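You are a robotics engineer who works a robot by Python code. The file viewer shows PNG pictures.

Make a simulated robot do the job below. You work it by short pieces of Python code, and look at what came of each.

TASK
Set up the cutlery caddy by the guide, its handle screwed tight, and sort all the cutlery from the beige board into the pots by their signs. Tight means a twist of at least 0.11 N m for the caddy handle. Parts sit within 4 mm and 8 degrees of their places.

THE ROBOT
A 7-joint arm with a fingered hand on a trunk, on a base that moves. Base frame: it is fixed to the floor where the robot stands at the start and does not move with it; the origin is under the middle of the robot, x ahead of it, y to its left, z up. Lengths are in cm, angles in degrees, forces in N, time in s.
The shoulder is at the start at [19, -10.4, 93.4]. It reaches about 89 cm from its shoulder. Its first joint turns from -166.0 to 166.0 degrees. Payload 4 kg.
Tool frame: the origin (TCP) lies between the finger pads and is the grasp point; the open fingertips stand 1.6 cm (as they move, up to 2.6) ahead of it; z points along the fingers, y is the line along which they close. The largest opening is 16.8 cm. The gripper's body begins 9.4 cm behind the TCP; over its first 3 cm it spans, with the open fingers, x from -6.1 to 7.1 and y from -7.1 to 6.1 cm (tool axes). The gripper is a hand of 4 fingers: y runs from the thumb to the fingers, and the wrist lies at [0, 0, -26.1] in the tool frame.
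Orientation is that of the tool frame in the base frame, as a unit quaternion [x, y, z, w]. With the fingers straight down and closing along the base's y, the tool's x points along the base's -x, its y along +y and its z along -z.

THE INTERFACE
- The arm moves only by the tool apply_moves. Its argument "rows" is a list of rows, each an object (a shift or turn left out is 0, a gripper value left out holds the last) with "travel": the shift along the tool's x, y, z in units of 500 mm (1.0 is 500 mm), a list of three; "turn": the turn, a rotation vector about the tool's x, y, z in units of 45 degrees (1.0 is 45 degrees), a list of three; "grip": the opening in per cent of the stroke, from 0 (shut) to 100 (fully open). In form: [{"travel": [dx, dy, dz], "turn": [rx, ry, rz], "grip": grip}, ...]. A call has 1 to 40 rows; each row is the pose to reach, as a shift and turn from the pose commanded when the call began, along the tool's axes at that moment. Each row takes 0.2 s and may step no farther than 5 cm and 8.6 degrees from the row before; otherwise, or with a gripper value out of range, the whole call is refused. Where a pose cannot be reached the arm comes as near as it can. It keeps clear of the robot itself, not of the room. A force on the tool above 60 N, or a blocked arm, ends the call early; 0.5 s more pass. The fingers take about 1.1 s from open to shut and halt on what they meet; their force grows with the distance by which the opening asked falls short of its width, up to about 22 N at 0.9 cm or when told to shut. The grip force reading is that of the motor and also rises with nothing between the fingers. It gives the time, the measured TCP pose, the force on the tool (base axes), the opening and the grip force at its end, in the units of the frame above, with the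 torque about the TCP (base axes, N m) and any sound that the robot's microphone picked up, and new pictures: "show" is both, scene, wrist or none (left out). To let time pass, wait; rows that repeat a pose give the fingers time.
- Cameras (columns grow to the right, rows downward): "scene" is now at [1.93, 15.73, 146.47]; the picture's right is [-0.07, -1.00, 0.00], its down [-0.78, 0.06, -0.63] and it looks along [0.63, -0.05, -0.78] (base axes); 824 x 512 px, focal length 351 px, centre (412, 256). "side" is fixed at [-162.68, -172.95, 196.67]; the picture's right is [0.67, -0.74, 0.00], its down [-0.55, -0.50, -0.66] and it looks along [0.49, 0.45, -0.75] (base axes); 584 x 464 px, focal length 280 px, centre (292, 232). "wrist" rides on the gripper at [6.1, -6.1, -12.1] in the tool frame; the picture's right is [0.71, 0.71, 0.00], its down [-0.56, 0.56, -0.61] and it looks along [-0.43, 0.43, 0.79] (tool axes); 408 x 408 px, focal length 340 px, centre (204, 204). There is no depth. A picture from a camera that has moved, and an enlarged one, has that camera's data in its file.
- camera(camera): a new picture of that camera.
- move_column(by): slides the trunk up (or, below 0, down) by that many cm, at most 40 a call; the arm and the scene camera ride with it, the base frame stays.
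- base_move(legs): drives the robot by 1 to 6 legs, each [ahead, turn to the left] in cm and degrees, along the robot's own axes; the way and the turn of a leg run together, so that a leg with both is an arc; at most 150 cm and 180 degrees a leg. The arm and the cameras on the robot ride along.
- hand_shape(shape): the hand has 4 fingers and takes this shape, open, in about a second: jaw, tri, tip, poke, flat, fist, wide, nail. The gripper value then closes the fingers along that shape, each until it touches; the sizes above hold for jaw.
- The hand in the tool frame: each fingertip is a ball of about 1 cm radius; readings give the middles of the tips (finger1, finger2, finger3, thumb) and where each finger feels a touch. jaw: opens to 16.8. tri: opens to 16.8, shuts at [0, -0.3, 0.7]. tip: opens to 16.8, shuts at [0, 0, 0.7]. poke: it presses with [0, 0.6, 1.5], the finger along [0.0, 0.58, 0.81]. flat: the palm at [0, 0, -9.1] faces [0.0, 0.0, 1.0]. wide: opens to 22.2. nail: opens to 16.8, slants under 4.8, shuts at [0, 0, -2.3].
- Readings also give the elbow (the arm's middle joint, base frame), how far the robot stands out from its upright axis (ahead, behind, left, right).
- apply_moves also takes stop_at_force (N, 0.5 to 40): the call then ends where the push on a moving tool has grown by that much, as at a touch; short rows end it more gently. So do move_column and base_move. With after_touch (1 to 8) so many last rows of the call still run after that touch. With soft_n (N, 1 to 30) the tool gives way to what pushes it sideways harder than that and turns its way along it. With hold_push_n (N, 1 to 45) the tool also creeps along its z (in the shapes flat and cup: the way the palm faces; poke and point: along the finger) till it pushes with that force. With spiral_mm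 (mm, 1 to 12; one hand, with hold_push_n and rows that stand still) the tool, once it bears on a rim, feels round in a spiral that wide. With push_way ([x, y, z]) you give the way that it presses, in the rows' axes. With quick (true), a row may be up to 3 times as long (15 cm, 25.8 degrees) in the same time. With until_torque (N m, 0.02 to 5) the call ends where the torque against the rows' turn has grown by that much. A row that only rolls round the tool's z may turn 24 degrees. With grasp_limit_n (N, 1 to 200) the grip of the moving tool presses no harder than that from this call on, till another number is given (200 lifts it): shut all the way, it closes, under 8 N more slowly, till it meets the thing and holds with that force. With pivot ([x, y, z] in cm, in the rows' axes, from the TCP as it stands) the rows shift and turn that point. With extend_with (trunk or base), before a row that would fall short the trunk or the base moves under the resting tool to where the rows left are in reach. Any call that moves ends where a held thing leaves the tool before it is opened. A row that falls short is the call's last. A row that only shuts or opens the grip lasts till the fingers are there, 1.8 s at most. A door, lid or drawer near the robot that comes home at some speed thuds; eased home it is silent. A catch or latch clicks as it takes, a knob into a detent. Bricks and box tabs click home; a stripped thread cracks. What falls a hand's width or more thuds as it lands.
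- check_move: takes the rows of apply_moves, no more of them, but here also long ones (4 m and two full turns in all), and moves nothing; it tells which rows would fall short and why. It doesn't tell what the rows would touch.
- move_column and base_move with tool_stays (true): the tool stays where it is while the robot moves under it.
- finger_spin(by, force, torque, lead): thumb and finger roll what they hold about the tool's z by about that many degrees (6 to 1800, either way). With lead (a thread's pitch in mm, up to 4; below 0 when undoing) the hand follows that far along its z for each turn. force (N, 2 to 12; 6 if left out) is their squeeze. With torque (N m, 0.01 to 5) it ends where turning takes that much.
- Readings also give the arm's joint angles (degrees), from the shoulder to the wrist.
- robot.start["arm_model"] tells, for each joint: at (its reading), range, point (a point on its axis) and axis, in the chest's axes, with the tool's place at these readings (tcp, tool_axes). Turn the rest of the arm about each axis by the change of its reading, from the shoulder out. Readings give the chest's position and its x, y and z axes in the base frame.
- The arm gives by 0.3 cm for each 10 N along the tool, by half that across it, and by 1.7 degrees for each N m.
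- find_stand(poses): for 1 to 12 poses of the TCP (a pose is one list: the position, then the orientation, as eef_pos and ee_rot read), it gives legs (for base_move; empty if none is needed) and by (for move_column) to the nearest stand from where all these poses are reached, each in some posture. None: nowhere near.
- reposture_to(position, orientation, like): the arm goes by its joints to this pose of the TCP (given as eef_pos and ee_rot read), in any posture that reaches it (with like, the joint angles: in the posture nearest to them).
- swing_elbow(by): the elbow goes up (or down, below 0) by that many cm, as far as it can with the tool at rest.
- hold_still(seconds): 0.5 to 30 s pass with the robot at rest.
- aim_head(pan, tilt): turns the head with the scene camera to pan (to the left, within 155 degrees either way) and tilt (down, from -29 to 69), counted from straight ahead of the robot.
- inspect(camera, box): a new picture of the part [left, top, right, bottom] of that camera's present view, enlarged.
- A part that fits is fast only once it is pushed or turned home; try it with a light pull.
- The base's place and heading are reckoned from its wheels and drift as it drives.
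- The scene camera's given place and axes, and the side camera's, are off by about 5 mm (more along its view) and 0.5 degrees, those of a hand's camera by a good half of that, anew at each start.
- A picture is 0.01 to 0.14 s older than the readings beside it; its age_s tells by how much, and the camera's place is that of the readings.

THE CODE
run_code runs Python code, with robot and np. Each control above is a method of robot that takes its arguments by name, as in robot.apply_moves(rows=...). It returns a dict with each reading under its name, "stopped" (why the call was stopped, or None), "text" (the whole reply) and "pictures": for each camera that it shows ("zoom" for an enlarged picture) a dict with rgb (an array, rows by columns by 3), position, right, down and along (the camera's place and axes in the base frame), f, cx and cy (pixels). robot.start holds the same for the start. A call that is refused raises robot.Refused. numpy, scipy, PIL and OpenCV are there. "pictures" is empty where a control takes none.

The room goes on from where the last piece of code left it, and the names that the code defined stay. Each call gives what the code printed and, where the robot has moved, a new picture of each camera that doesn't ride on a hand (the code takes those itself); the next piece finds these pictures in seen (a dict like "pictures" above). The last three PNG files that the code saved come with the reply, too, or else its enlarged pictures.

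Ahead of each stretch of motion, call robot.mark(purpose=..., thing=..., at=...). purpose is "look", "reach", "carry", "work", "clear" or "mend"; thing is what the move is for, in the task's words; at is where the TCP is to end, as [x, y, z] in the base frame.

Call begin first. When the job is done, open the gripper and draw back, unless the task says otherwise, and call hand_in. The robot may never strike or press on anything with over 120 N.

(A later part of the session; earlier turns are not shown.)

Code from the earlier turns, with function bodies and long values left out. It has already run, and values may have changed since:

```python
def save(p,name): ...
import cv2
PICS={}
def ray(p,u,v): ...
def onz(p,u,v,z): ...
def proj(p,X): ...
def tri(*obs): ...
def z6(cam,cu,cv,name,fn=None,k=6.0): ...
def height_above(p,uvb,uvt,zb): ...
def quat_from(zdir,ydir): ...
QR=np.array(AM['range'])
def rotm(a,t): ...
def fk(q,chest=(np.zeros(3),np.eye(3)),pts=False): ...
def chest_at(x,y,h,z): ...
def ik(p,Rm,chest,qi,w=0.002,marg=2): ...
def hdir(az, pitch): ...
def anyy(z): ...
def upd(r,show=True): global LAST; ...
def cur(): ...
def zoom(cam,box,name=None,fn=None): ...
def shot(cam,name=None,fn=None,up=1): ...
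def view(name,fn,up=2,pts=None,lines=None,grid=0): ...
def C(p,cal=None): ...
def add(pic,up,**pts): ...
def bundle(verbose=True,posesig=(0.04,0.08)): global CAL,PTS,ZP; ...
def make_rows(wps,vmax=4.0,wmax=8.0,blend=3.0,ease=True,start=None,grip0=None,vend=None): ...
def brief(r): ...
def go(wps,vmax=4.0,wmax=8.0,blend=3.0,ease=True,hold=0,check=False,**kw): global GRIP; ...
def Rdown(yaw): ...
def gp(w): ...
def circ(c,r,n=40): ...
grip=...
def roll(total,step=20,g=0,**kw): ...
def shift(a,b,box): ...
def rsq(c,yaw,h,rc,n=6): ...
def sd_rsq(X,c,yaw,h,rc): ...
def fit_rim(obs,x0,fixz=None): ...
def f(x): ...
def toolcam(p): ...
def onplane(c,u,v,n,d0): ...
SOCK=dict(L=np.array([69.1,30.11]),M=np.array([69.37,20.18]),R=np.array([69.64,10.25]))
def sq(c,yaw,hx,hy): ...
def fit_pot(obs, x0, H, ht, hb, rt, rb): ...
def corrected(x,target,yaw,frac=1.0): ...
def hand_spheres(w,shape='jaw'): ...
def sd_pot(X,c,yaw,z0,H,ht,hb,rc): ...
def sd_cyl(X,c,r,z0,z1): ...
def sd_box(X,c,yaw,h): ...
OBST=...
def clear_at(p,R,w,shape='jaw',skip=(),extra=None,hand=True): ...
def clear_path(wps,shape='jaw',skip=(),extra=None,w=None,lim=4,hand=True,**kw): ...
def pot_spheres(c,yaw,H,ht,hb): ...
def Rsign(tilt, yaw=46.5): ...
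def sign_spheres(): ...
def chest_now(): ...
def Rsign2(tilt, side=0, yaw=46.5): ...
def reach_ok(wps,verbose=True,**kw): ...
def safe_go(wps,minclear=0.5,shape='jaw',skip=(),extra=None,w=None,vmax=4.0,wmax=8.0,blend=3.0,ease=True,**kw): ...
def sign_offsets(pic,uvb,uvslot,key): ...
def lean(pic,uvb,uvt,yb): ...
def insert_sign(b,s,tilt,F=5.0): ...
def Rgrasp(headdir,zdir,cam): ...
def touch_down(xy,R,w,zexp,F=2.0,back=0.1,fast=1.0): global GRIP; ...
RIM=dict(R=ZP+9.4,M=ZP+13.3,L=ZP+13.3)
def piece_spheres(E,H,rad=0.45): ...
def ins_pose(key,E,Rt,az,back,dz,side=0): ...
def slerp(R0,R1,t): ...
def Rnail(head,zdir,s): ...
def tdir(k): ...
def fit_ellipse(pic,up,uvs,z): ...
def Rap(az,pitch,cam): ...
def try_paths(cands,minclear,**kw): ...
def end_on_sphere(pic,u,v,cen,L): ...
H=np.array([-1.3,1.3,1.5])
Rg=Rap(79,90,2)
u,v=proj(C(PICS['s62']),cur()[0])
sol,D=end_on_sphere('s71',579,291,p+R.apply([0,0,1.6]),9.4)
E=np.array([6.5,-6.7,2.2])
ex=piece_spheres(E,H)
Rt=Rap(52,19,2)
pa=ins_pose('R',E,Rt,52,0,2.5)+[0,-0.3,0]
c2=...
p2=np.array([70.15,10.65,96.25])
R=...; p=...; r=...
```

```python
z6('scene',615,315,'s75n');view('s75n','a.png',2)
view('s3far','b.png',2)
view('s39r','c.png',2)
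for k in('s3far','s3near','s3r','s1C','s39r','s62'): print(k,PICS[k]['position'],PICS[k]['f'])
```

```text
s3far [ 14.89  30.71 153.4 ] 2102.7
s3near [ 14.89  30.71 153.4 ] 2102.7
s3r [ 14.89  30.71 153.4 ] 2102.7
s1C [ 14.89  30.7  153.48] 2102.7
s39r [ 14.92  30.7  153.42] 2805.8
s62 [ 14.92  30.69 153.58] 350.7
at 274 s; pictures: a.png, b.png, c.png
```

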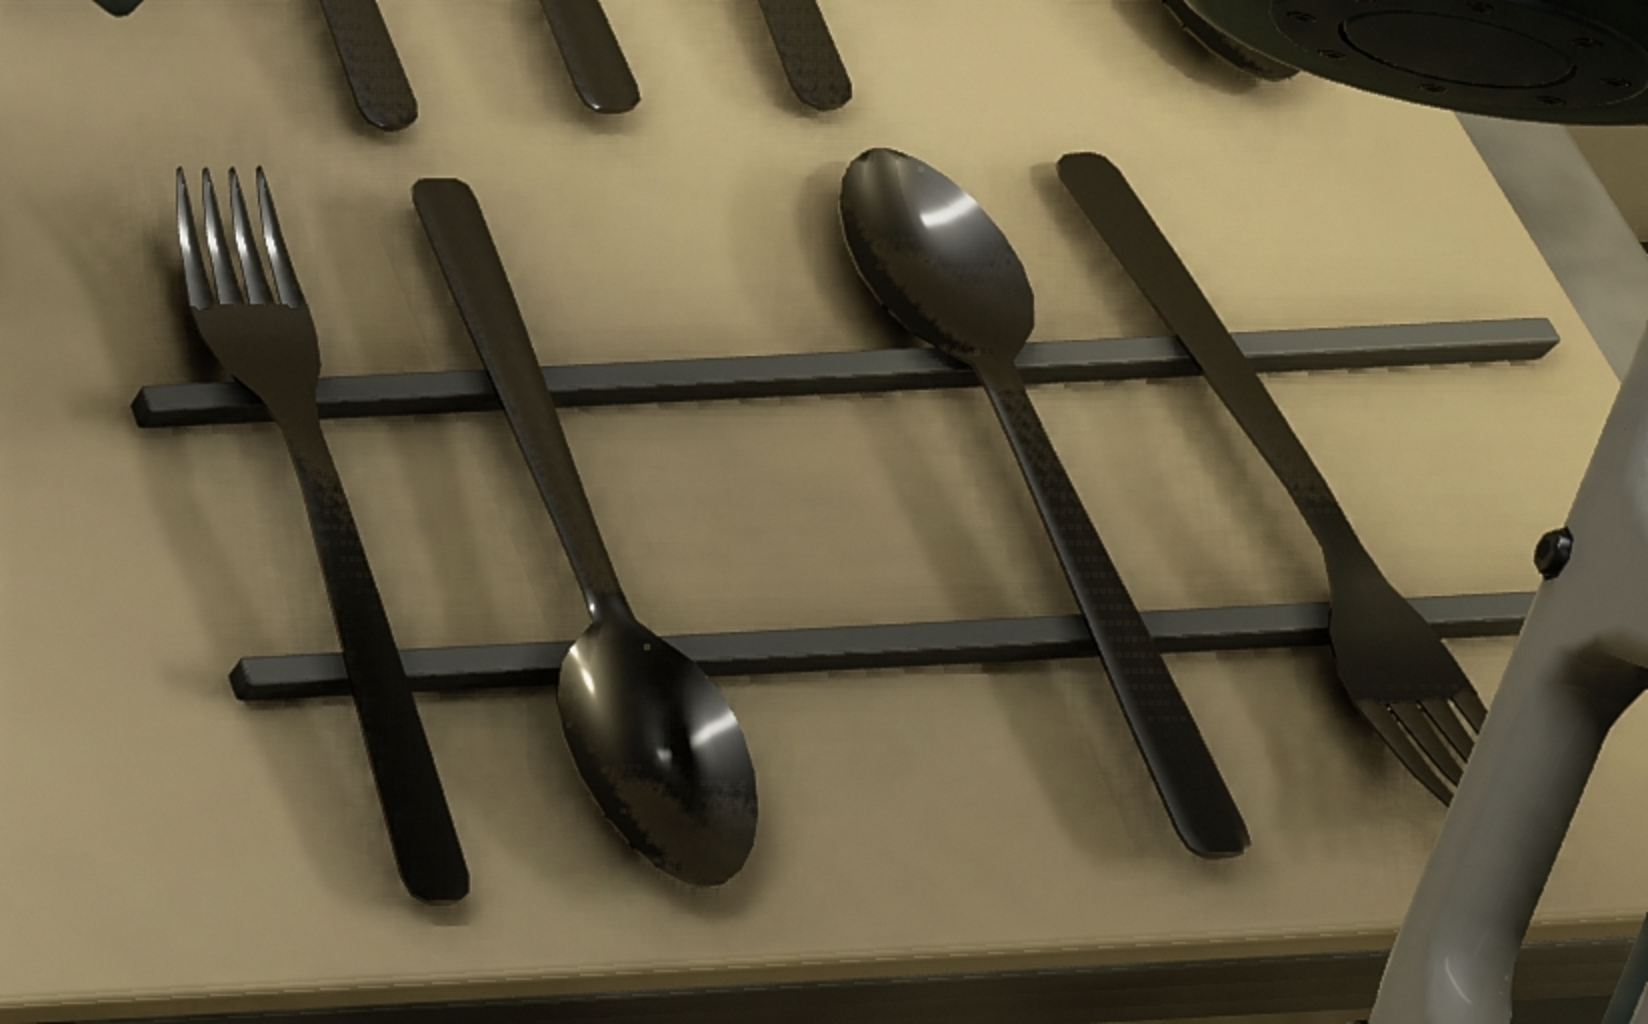

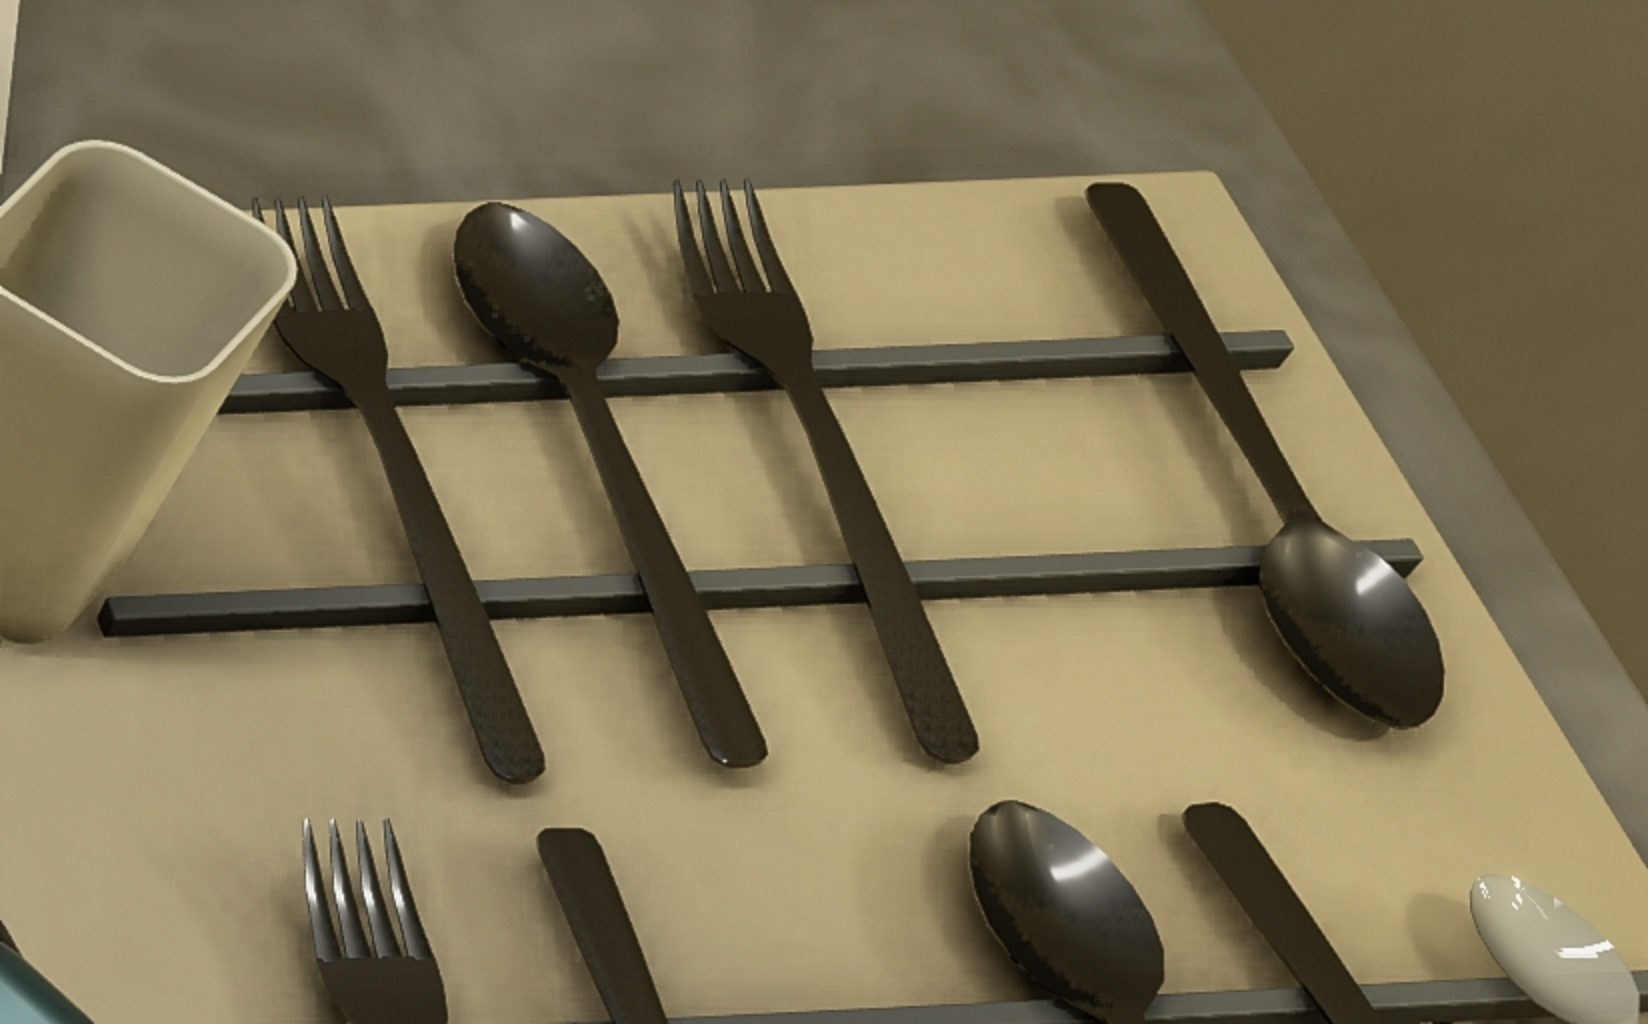

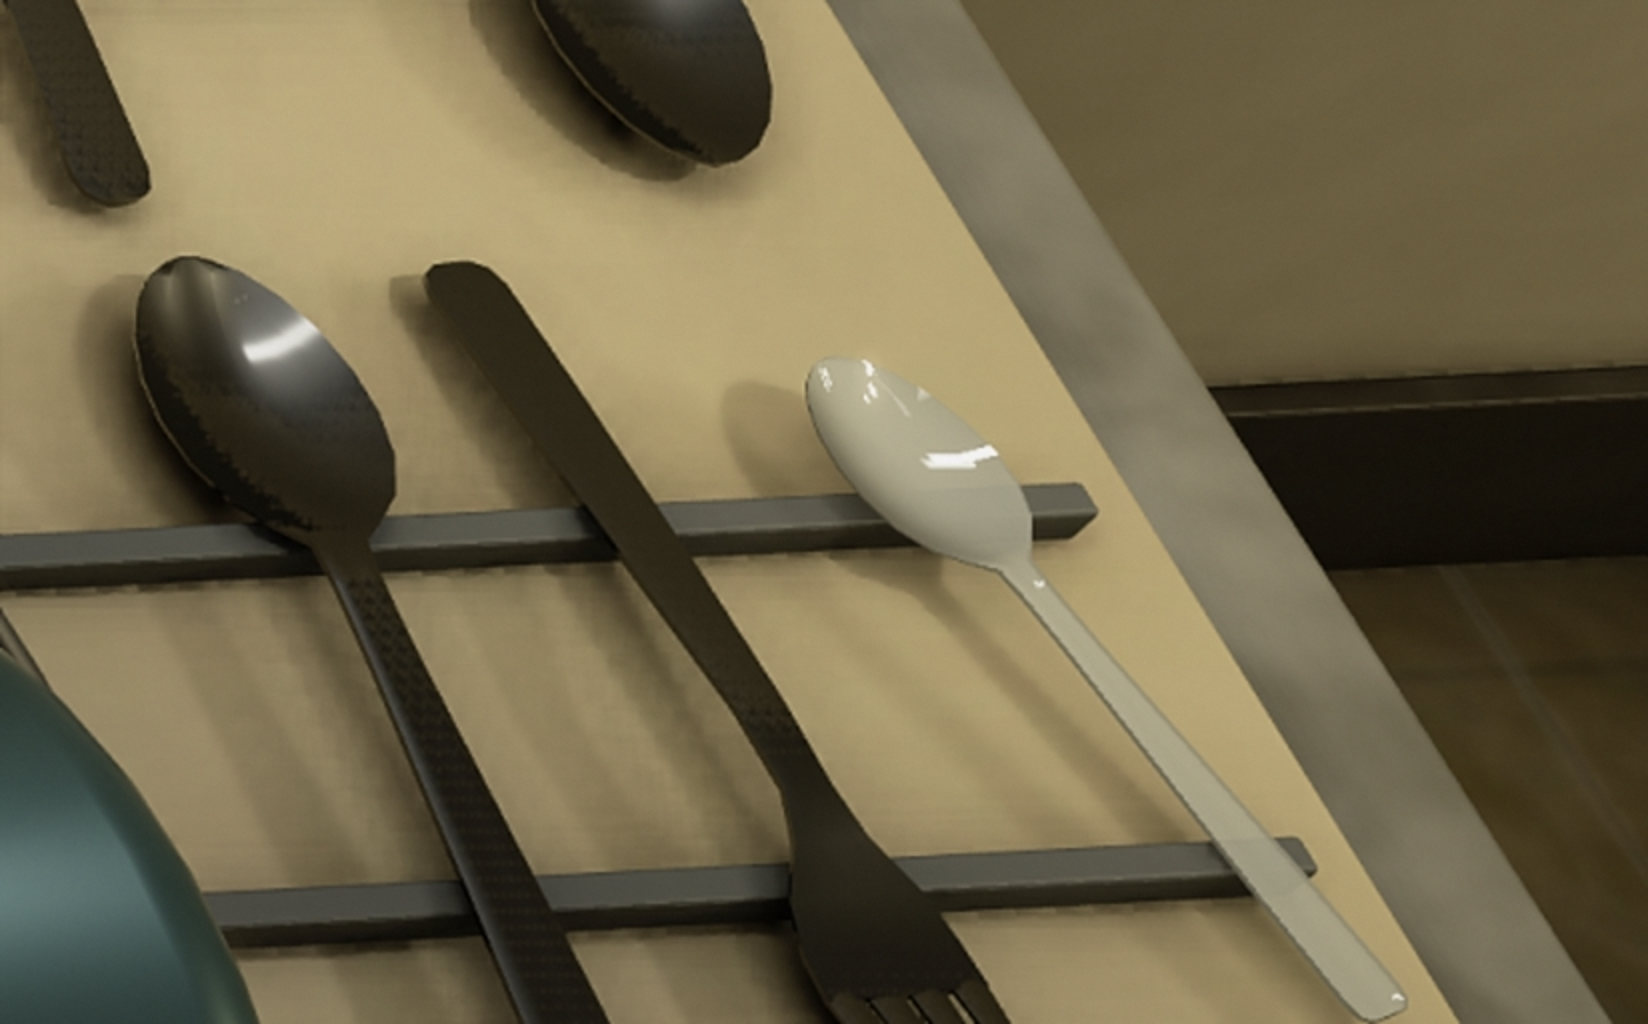

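```python
c=C(PICS['s75n']);cf=C(PICS['s3far'])
def P_(c,u,v,z): return onz(c,u/2,v/2,z)
PC={'A':(P_(c,437,900,82.1),P_(c,221,168,82.6)),'B':(P_(c,441,180,82.1),P_(c,718,883,82.6)),'C':(P_(c,1220,853,82.1),P_(c,872,150,82.6)),
    'H':(P_(cf,520,780,82.1),P_(cf,290,198,82.6)),'E':(P_(cf,742,766,82.1),P_(cf,490,204,82.6)),'F':(P_(cf,955,760,82.1),P_(cf,713,180,82.6)),'G':(P_(cf,1108,185,82.1),P_(cf,1412,725,82.6))}
for k,(e,t) in PC.items(): print(k,e,t,round(np.linalg.norm(t-e),2),round(np.degrees(np.arctan2(*(t-e)[1::-1])),1))
print('rail ends',P_(c,148,395,81.95),P_(c,1548,326,81.95),P_(c,243,666,81.95))
print('bowl B',fit_ellipse('s75n',2,[(718,883),(752,840),(756,790),(733,710),(680,655),(635,622),(592,622),(560,672),(563,730),(603,812),(660,868)],82.5))
print('bowl C',fit_ellipse('s75n',2,[(872,150),(915,160),(975,202),(1023,262),(1033,320),(1015,358),(965,362),(900,318),(853,255),(840,195)],82.5))
print(QR)
```

```text
A [46.11 -7.54 82.1 ] [61.74 -8.15 82.6 ] 15.65 -2.2
B [ 61.65 -12.84  82.1 ] [ 46.08 -12.47  82.6 ] 15.59 178.6
C [ 46.62 -22.19  82.1 ] [ 61.81 -21.62  82.6 ] 15.21 2.2
H [ 62.92 -12.29  82.1 ] [ 78.74 -12.01  82.6 ] 15.82 1.0
E [ 63.14 -17.    82.1 ] [ 78.43 -16.53  82.6 ] 15.3 1.8
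F [ 63.17 -21.48  82.1 ] [ 79.02 -21.91  82.6 ] 15.87 -1.6
G [ 79.06 -31.36  82.1 ] [ 63.44 -30.93  82.6 ] 15.64 178.4
rail ends [56.86 -5.43 81.95] [ 57.65 -33.96  81.95] [50.94 -5.51 81.95]
ellipse 48.79 -12.41 axes 3.3 5.29 long axis at 177.0
bowl B [ 48.79 -12.41]
ellipse 59.28 -21.95 axes 3.28 5.09 long axis at 183.6
bowl C [ 59.28 -21.95]
[[-164.  164.]
 [-135.  135.]
 [ -84.  118.]
 [   2.  147.]
 [ -84.   84.]
 [-115.  115.]
 [-172.  172.]]
at 274 s; pictures: none, as the robot has not moved
```

```python
OBST['tea']
p,R=cur()
bB=np.array([48.7,-12.4]);Rg=Rap(178.6,90,0)
cN=[(p+[-2,-2.6,2.5],Rt,gp(4.6)),([58,-3,97],Rap(35,55,2),gp(5)),([50,-11.5,89.5],Rg,gp(5)),([*bB,86.8],Rg,gp(5),1.8)]
robot.mark(purpose='reach',thing='spoon',at=[*bB,84.0])
r=safe_go(cN,blend=4,minclear=0.3)
shot('wrist','w76','a.png',2)
z6('scene',595,320,'s76');view('s76','b.png',2)
```

```text
15 rows; clearances: {'table': (3.9, 14), 'cream': (2.3, 0), 'tea': (0.7, 0)}
t 277.6 pos [ 48.51 -12.22  86.68] z [ 0.  0. -1.] y [0.73 0.69 0.  ] | F [-1.0, -0.8, -0.1] T [-0.01, -0.04, 0.01] w 4.85 gf 0.0 | q [83.9, -58.5, 11.0, 132.1, -0.2, 36.9, -66.1] | stop: None
    joints allow a turn about the tool's z of: [260.0, -110.0]
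at 278 s; pictures: scene, side, a.png, b.png
```

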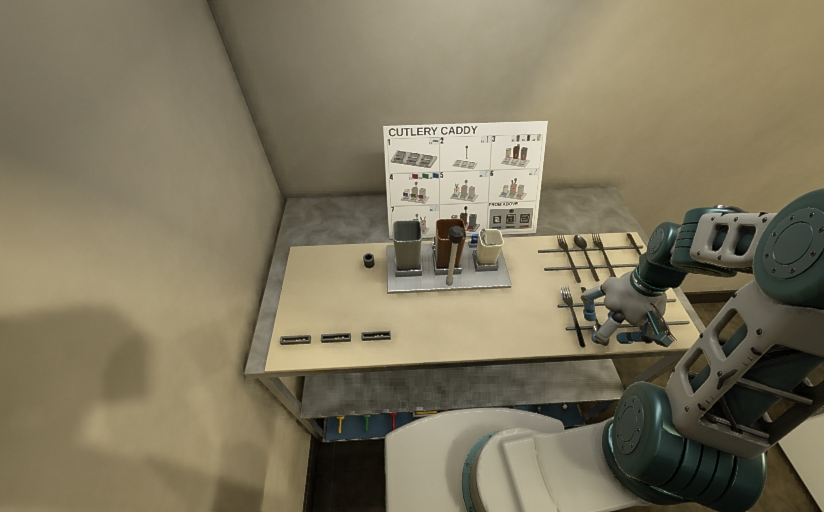

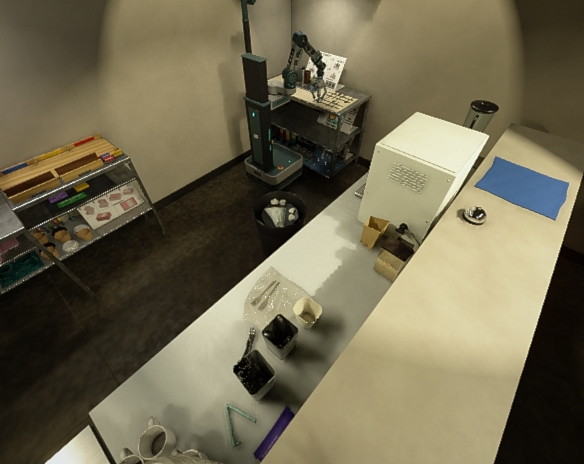

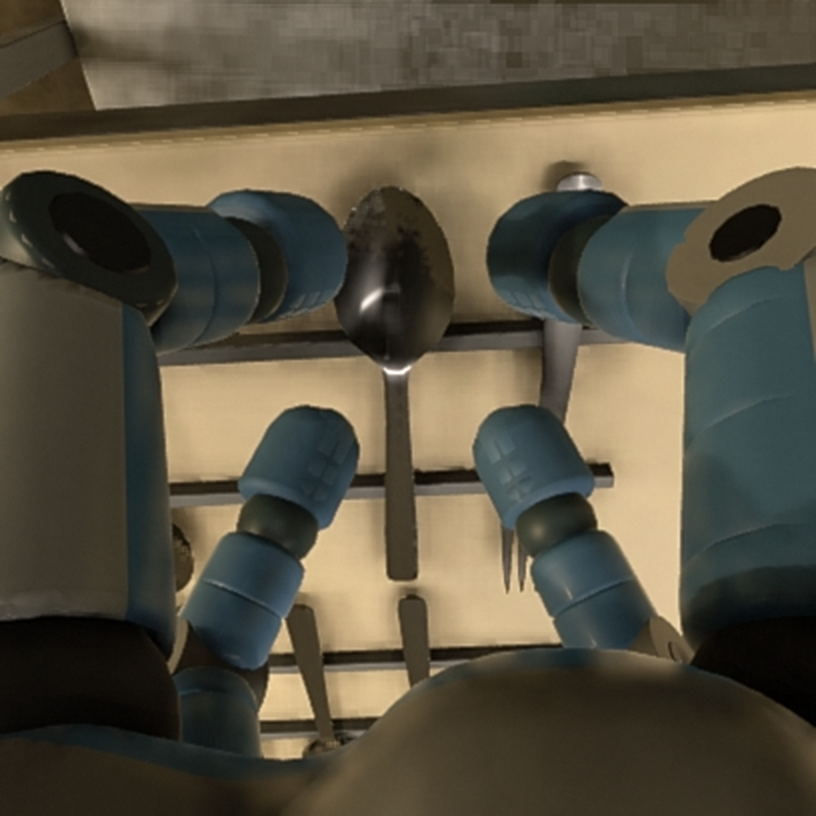

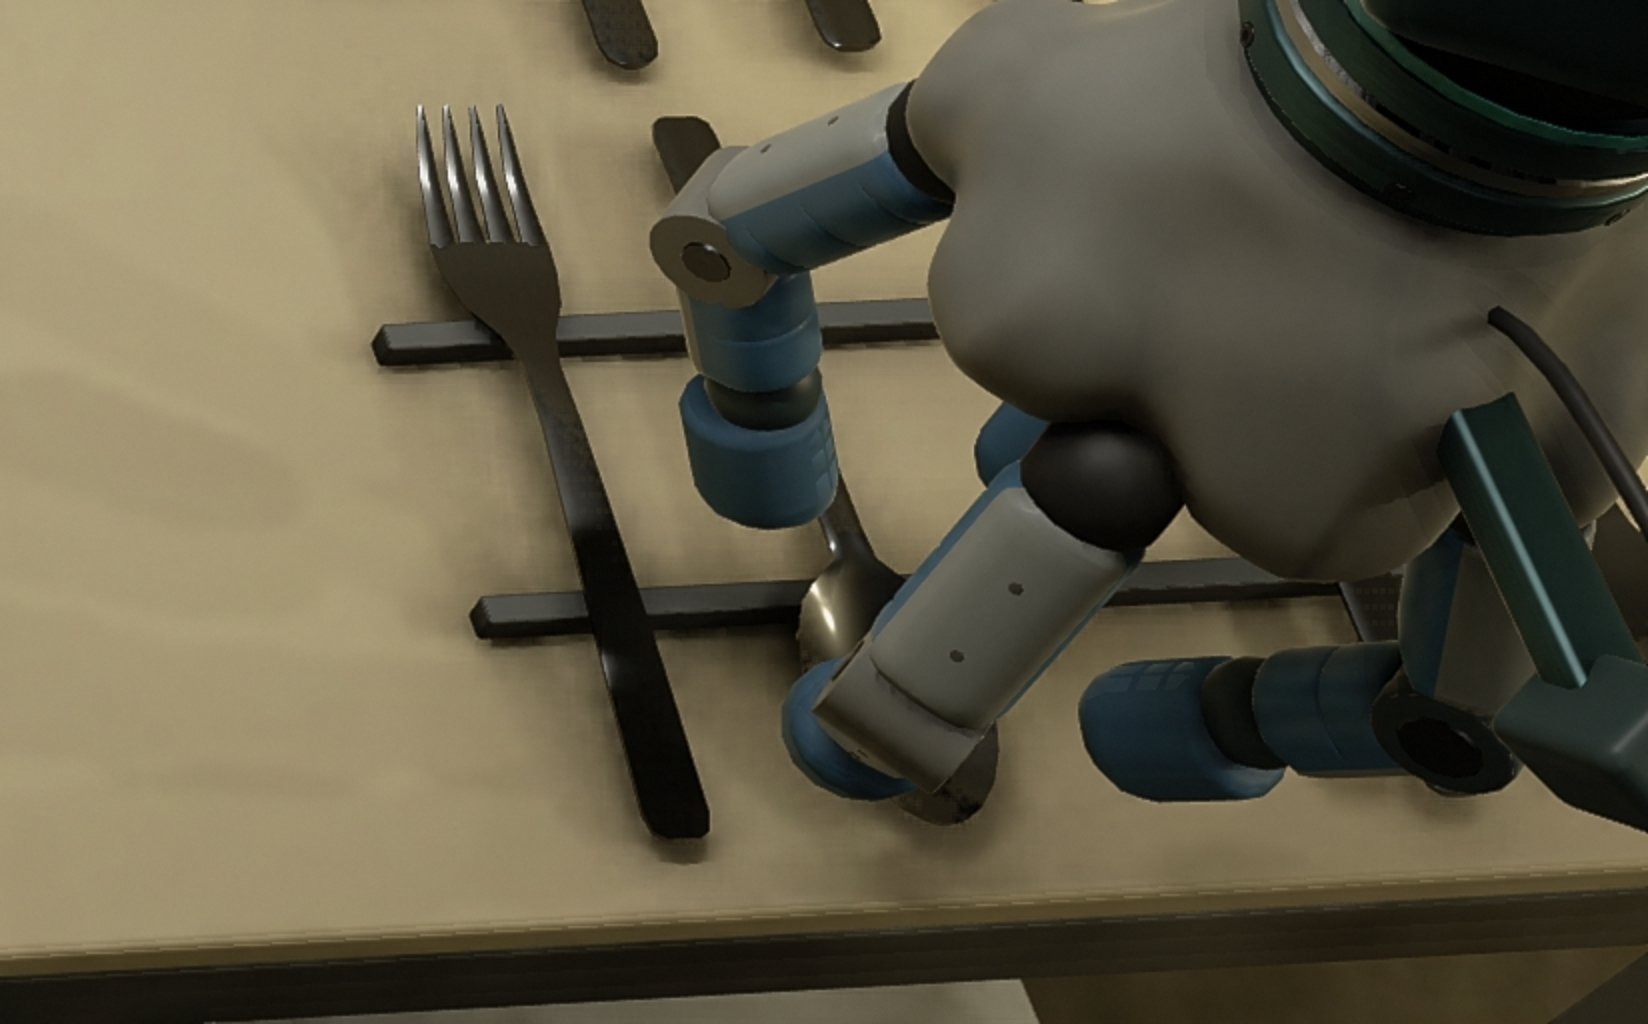

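```python
zoom('wrist',[140,80,260,200],'w76a');view('w76a','a.png',2)
zoom('wrist',[160,190,320,350],'w76b');view('w76b','b.png',2)
```

```text
at 278 s; pictures: a.png, b.png
```

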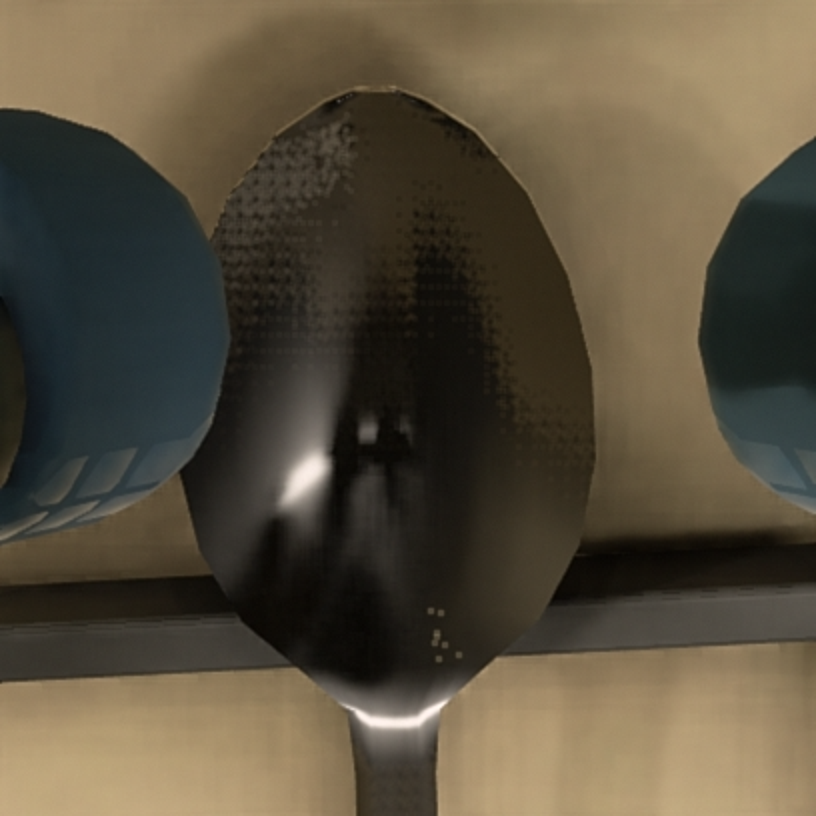

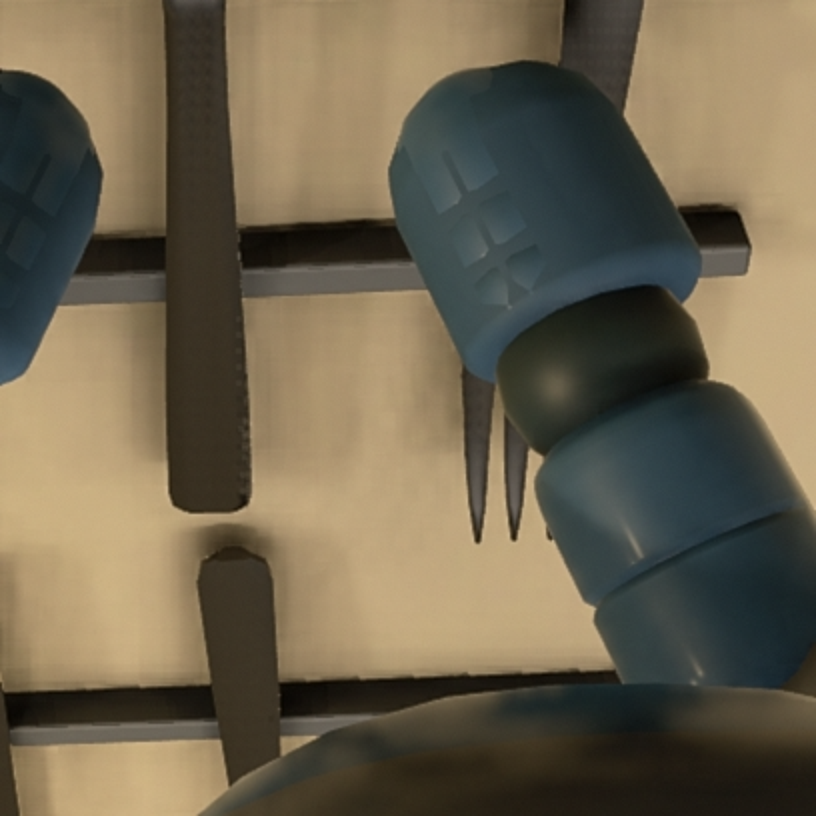

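```python
wa,wb=C(PICS['w76a']),C(PICS['w76b']);sc=C(PICS['s75n'])
rw=(onz(wb,750/2,246/2,81.95)+onz(wb,746/2,273/2,81.95))/2
rs=(onz(sc,143/2,387/2,81.95)+onz(sc,152/2,404/2,81.95))/2
print(rw,rs,rw-rs)
print('rail1 w',onz(wa,100/2,647/2,81.95),onz(wa,700/2,620/2,81.95),' s',onz(sc,480/2,657/2,81.95),onz(sc,800/2,643/2,81.95))
print('rail2 cross w',onz(wb,204/2,283/2,82.1),' s',onz(sc,517/2,378/2,82.1))
def moved(c,d):
    c=dict(c);c['position']=np.array(c['position'])+d;return c
s2=moved(sc,rw-rs)
for nm,a,b in[('tip',(wa,374,87),(718,884)),('neck',(wa,396,715),(613,620)),('end',(wb,209,512),(440,179)),('tine1',(wb,477,541),(260,167)),('tine2',(wb,513,540),(233,168))]:
    print(nm,tri((a[0],a[1]/2,a[2]/2),(s2,b[0]/2,b[1]/2)))
wpts=[(374,87),(470,124),(526,192),(569,278),(592,372),(594,460),(580,545),(540,615),(440,707),(347,708),(240,620),(198,545),(181,470),(212,235),(230,195),(277,133)]
spts=[(718,883),(752,840),(756,790),(733,710),(680,655),(635,622),(592,622),(560,672),(563,730),(603,812),(660,868)]
for z in(82.2,82.4,82.6,82.8):
    a=np.array([onz(wa,u/2,v/2,z)[:2] for u,v in wpts],np.float32);b=np.array([onz(s2,u/2,v/2,z)[:2] for u,v in spts],np.float32)
    print(z,np.round(cv2.fitEllipse(a)[0],2),np.round(cv2.fitEllipse(a)[1],2),np.round(cv2.fitEllipse(b)[0],2),np.round(cv2.fitEllipse(b)[1],2))
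```

```text
[56.52 -5.67 81.95] [56.85 -5.42 81.95] [-0.33 -0.26  0.  ]
rail1 w [ 50.89 -15.41  81.95] [ 50.77 -10.25  81.95]  s [ 51.   -10.06  81.95] [ 51.12 -16.24  81.95]
rail2 cross w [ 56.59 -12.96  82.1 ]  s [ 56.95 -12.78  82.1 ]
tip (array([ 45.85, -12.82,  82.45]), [0.05, 0.05])
neck (array([ 51.19, -12.84,  82.5 ]), [0.09, 0.09])
end (array([ 61.3 , -13.04,  82.21]), [0.02, 0.02])
tine1 (array([61.28, -9.1 , 82.83]), [0.02, 0.02])
tine2 (array([61.3 , -8.56, 82.8 ]), [0.02, 0.02])
82.2 [ 48.79 -12.85] [3.31 5.45] [ 48.61 -12.85] [3.31 5.31]
82.4 [ 48.68 -12.84] [3.27 5.38] [ 48.51 -12.73] [3.3 5.3]
82.6 [ 48.58 -12.84] [3.23 5.32] [ 48.42 -12.61] [3.29 5.28]
82.8 [ 48.47 -12.83] [3.19 5.25] [ 48.32 -12.49] [3.28 5.27]
at 278 s; pictures: none, as the robot has not moved
```

```python
bB=np.array([48.62,-12.84]);Rg=Rap(179.2,90,0)
robot.mark(purpose='reach',thing='spoon',at=[*bB,83.8])
r=go([([*bB,85.2],Rg,gp(4.4),1.0),([*bB,84.2],Rg,gp(4.0),0.6),([*bB,83.78],Rg,gp(3.4),0.25)],blend=0,ease=False,stop_at_force=1.5)
zoom('wrist',[110,70,310,270],'w77');view('w77','a.png',2)
r=grip(0,n=3,grasp_limit_n=4)
zoom('wrist',[110,70,310,270],'w78');view('w78','b.png',2)
```

```text
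t 279.5 pos [ 48.68 -12.99  83.93] z [ 0.  0. -1.] y [0.71 0.7  0.  ] | F [-0.4, -0.5, 0.4] T [-0.05, -0.01, 0.02] w 3.21 gf 0.0 | q [83.8, -57.3, 16.7, 131.8, -0.2, 31.5, -68.3] | stop: None
    joints allow a turn about the tool's z of: [260.0, -100.0]
t 281.1 pos [ 48.67 -12.96  84.11] z [ 0.  0. -1.] y [0.71 0.7  0.  ] | F [-0.4, 0.6, 1.6] T [0.0, 0.0, 0.01] w 0.02 gf 4.1 | q [83.8, -57.3, 16.6, 131.8, -0.3, 31.5, -68.3] | stop: None
    mean force: [0.13, 0.24, 0.52]
    joints allow a turn about the tool's z of: [260.0, -100.0]
[[1.14, -0.02, 0.95], [0.02, 1.48, 0.7], [-1.14, -0.03, 0.86], [0.01, -1.03, 0.9]]
at 281 s; pictures: scene, side, a.png, b.png
```

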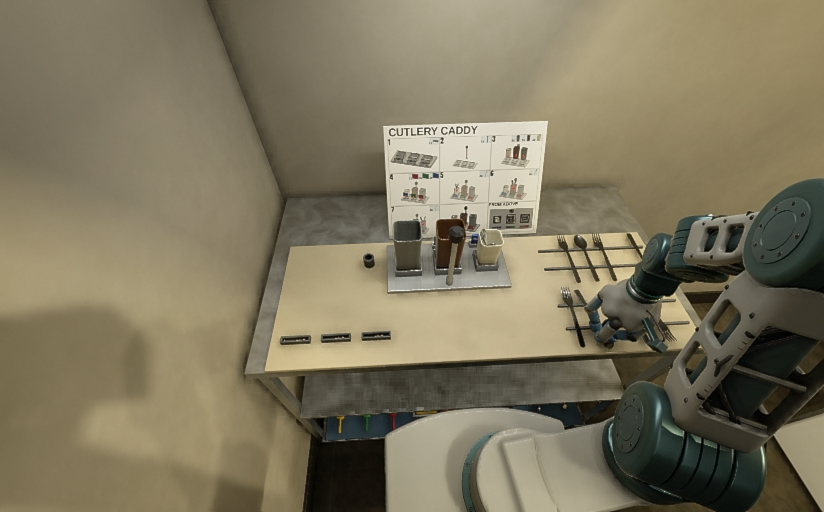

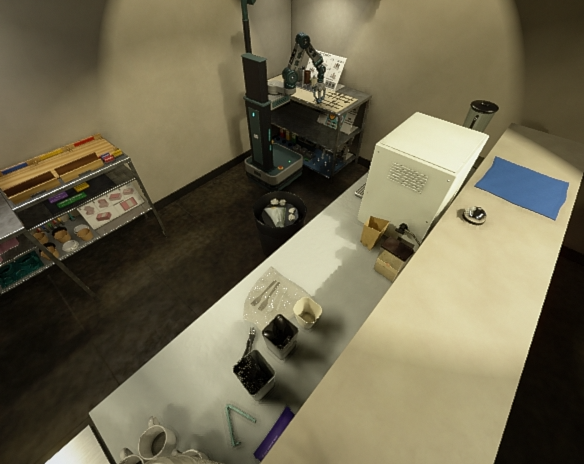

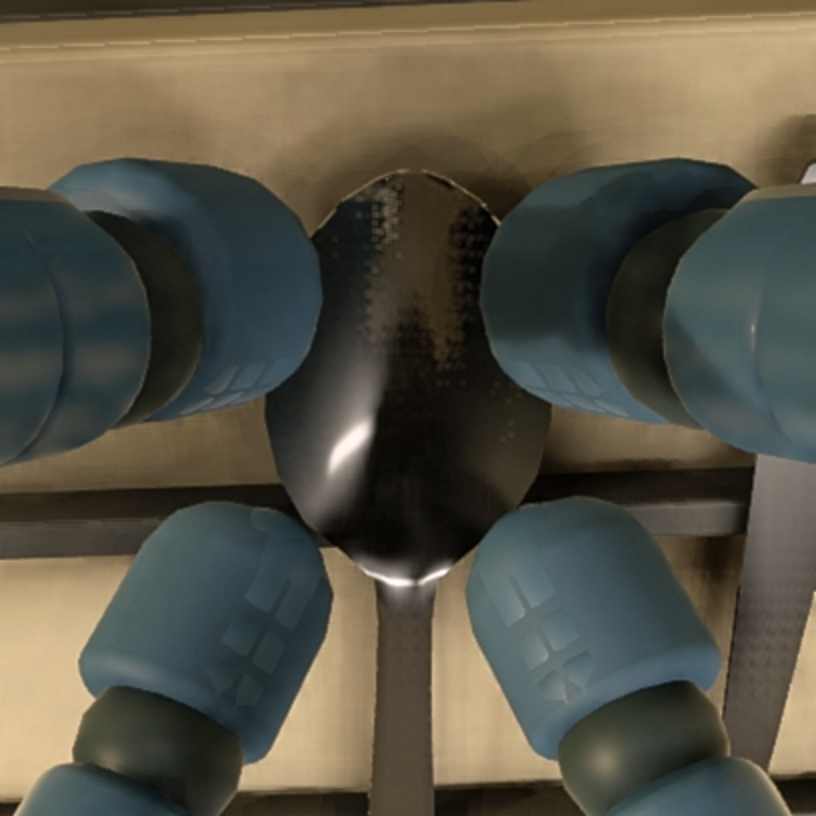

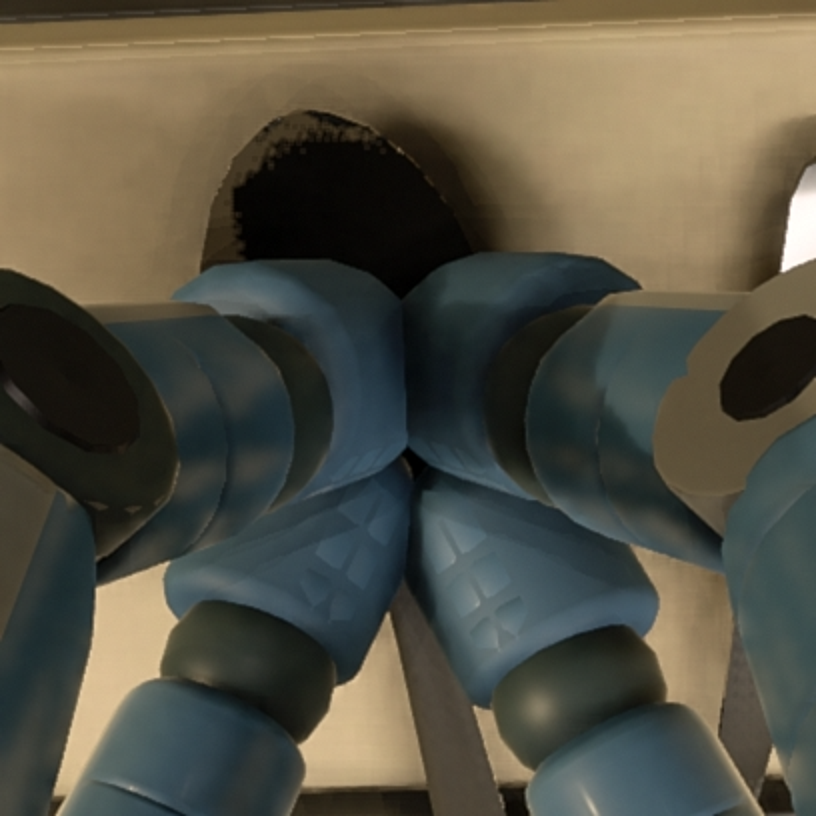

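```python
p,R=cur()
robot.mark(purpose='mend',thing='spoon',at=[48.0,-13.7,85.3])
r=go([(p+[0,0,0.8],Rg,gp(0.3),0.8),([48.0,-13.7,85.3],Rap(188,90,0),gp(4.6),0.4)],blend=0,ease=False,grasp_limit_n=200)
shot('wrist','w79','a.png',2)
zoom('wrist',[130,80,290,240],'w79a');view('w79a','b.png',2)
z6('scene',595,320,'s79');view('s79','c.png',2)
```

```text
t 282.5 pos [ 48.14 -13.61  85.05] z [-0.  0. -1.] y [0.6 0.8 0. ] | F [0.3, 0.0, -0.5] T [0.02, -0.03, 0.01] w 4.52 gf 0.1 | q [85.3, -57.6, 14.8, 131.3, -0.1, 34.1, -78.2] | stop: None
    joints allow a turn about the tool's z of: [270.0, -90.0]
at 283 s; pictures: scene, side, a.png, b.png, c.png
```

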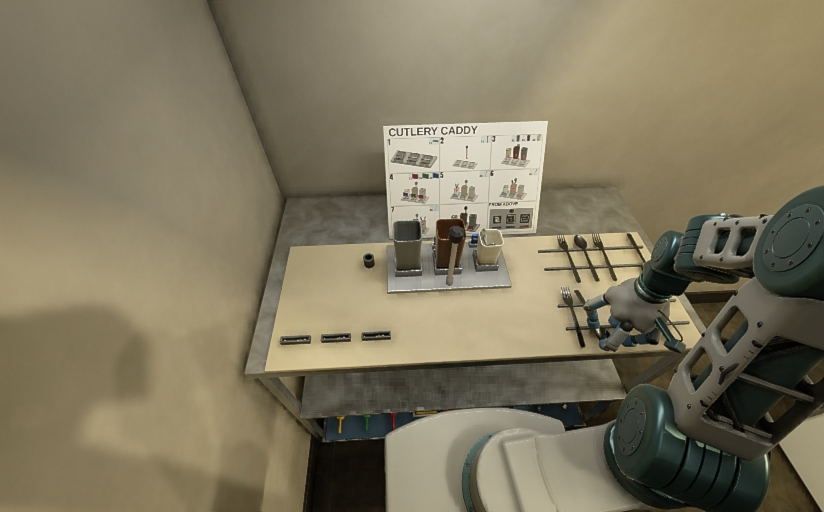

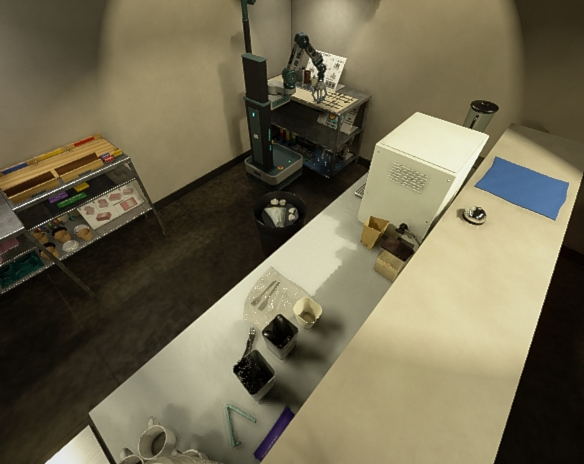

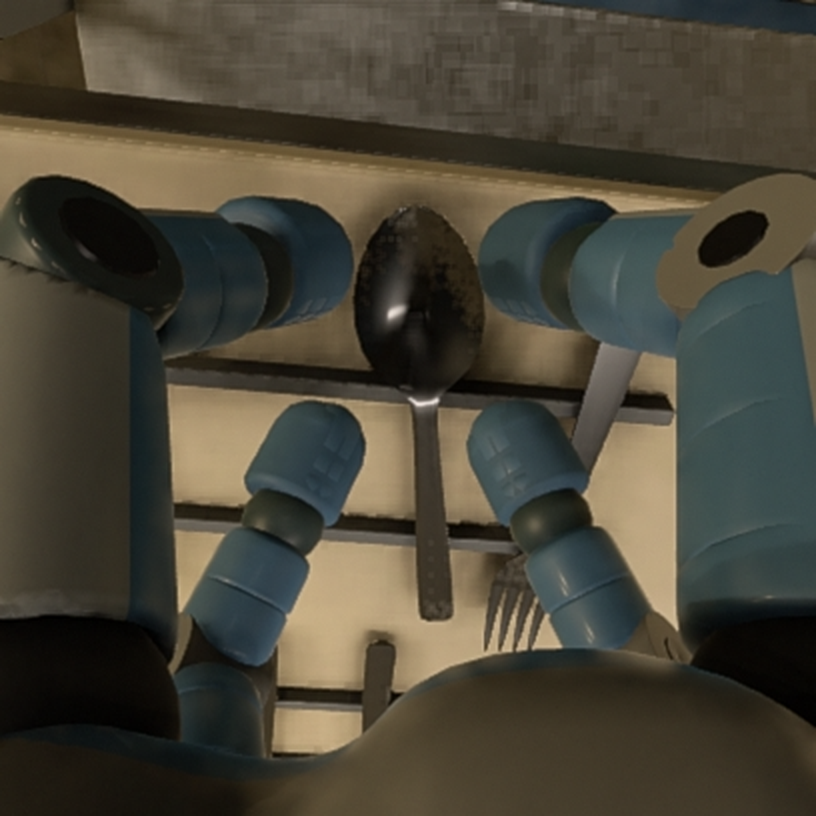

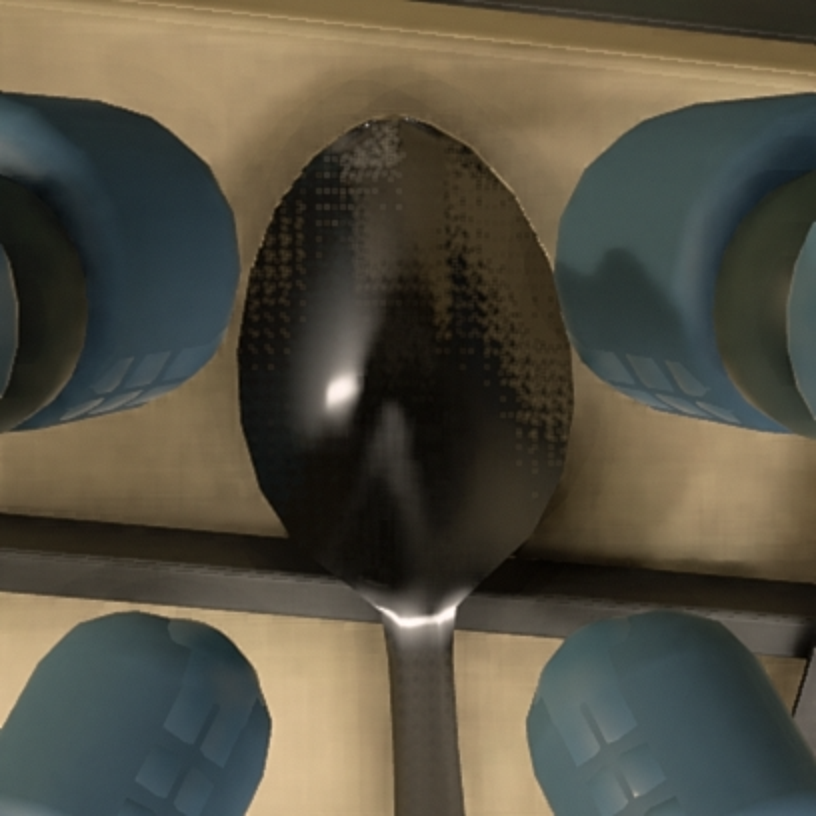

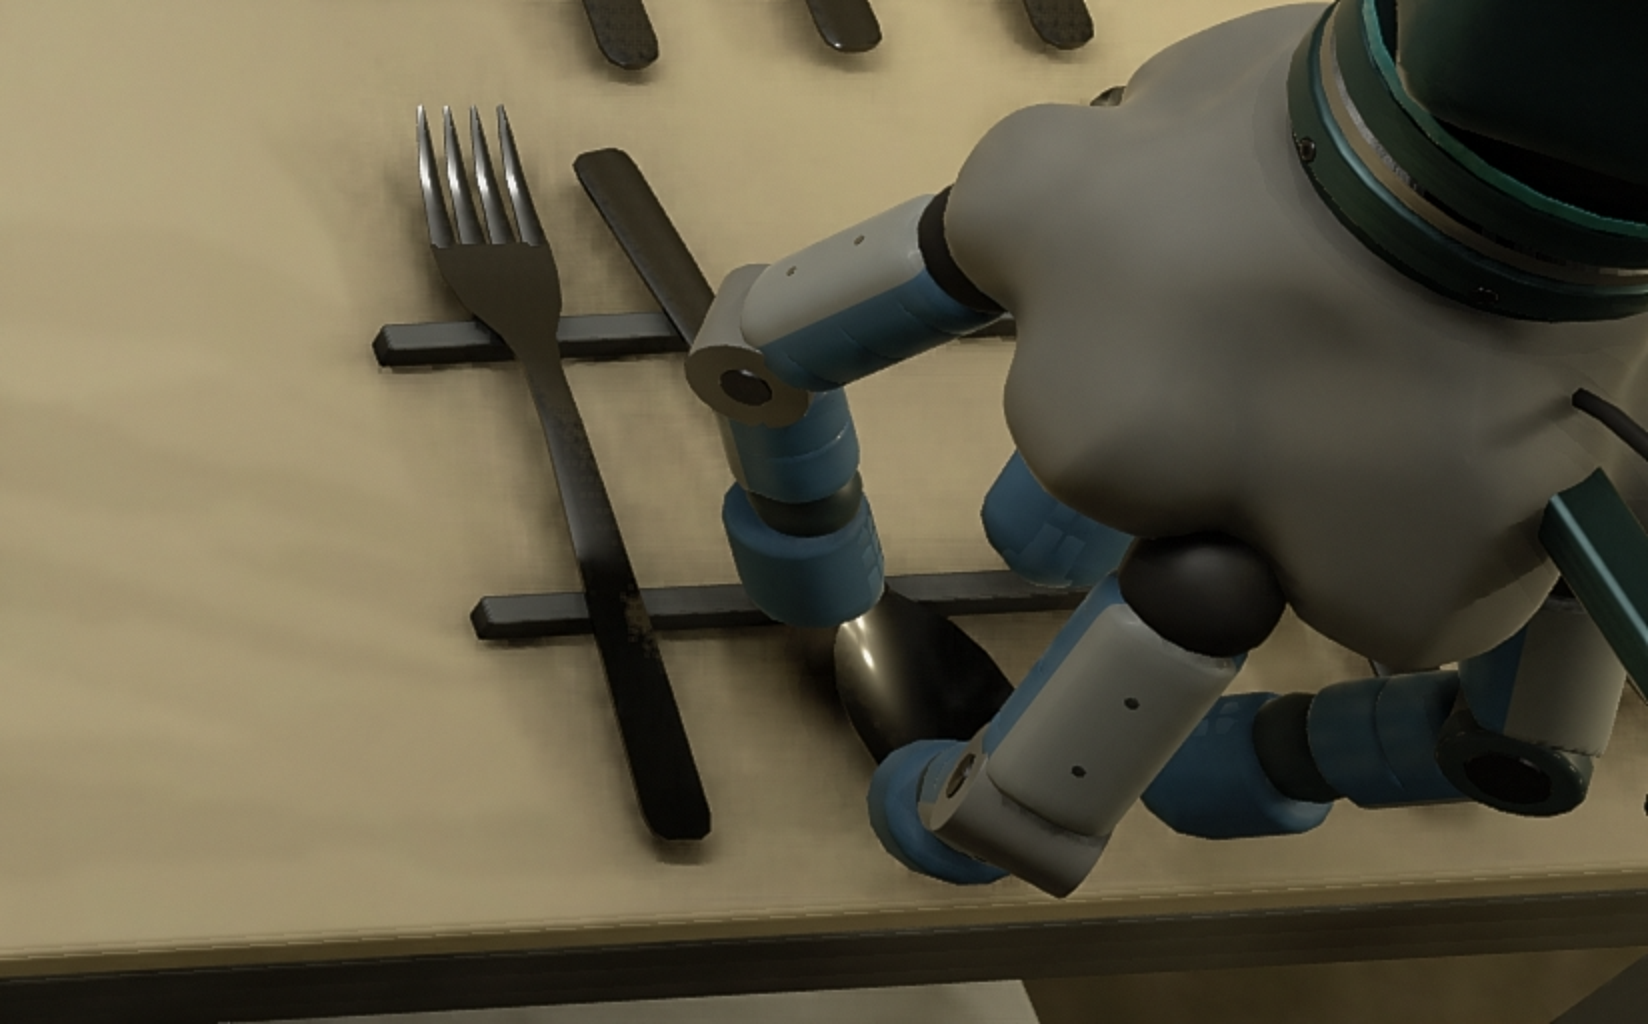

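```python
zoom('wrist',[280,170,360,250],'w79b');view('w79b','a.png',2)
wa=C(PICS['w79a']);sc=C(PICS['s79'])
wpts=[(400,116),(460,142),(515,200),(555,270),(573,370),(571,460),(548,525),(505,565),(458,603),(380,605),(310,565),(262,490),(240,400),(240,330),(258,245),(290,185),(335,140)]
spts=[(836,660),(845,710),(880,762),(890,590),(955,630),(1010,680),(840,630)]
def rimfit(wa,wpts,s2,spts,zs,up=2):
    for z in zs:
        a=np.array([onz(wa,u/up,v/up,z)[:2] for u,v in wpts],np.float32);(cx,cy),(m,M),ang=cv2.fitEllipse(a)
        b=np.array([onz(s2,u/up,v/up,z)[:2] for u,v in spts])
        d=[cv2.pointPolygonTest(cv2.convexHull(a),(float(x),float(y)),True) for x,y in b]
        print(z,round(cx,2),round(cy,2),round(m,2),round(M,2),round(ang+90,1),np.round(d,2))
w0=C(PICS['w79'])
print('rail end',onz(w0,671/2,416/2,81.95),onz(sc,483/2,607/2,81.95))
print('handle end',onz(w0,436/2,618/2,82.2),onz(sc,597/2,152/2,82.2))
```

```text
rail end [50.5  -5.96 81.95] [50.89 -5.47 81.95]
handle end [ 60.44 -11.06  82.2 ] [ 60.82 -10.77  82.2 ]
at 283 s; pictures: a.png
```

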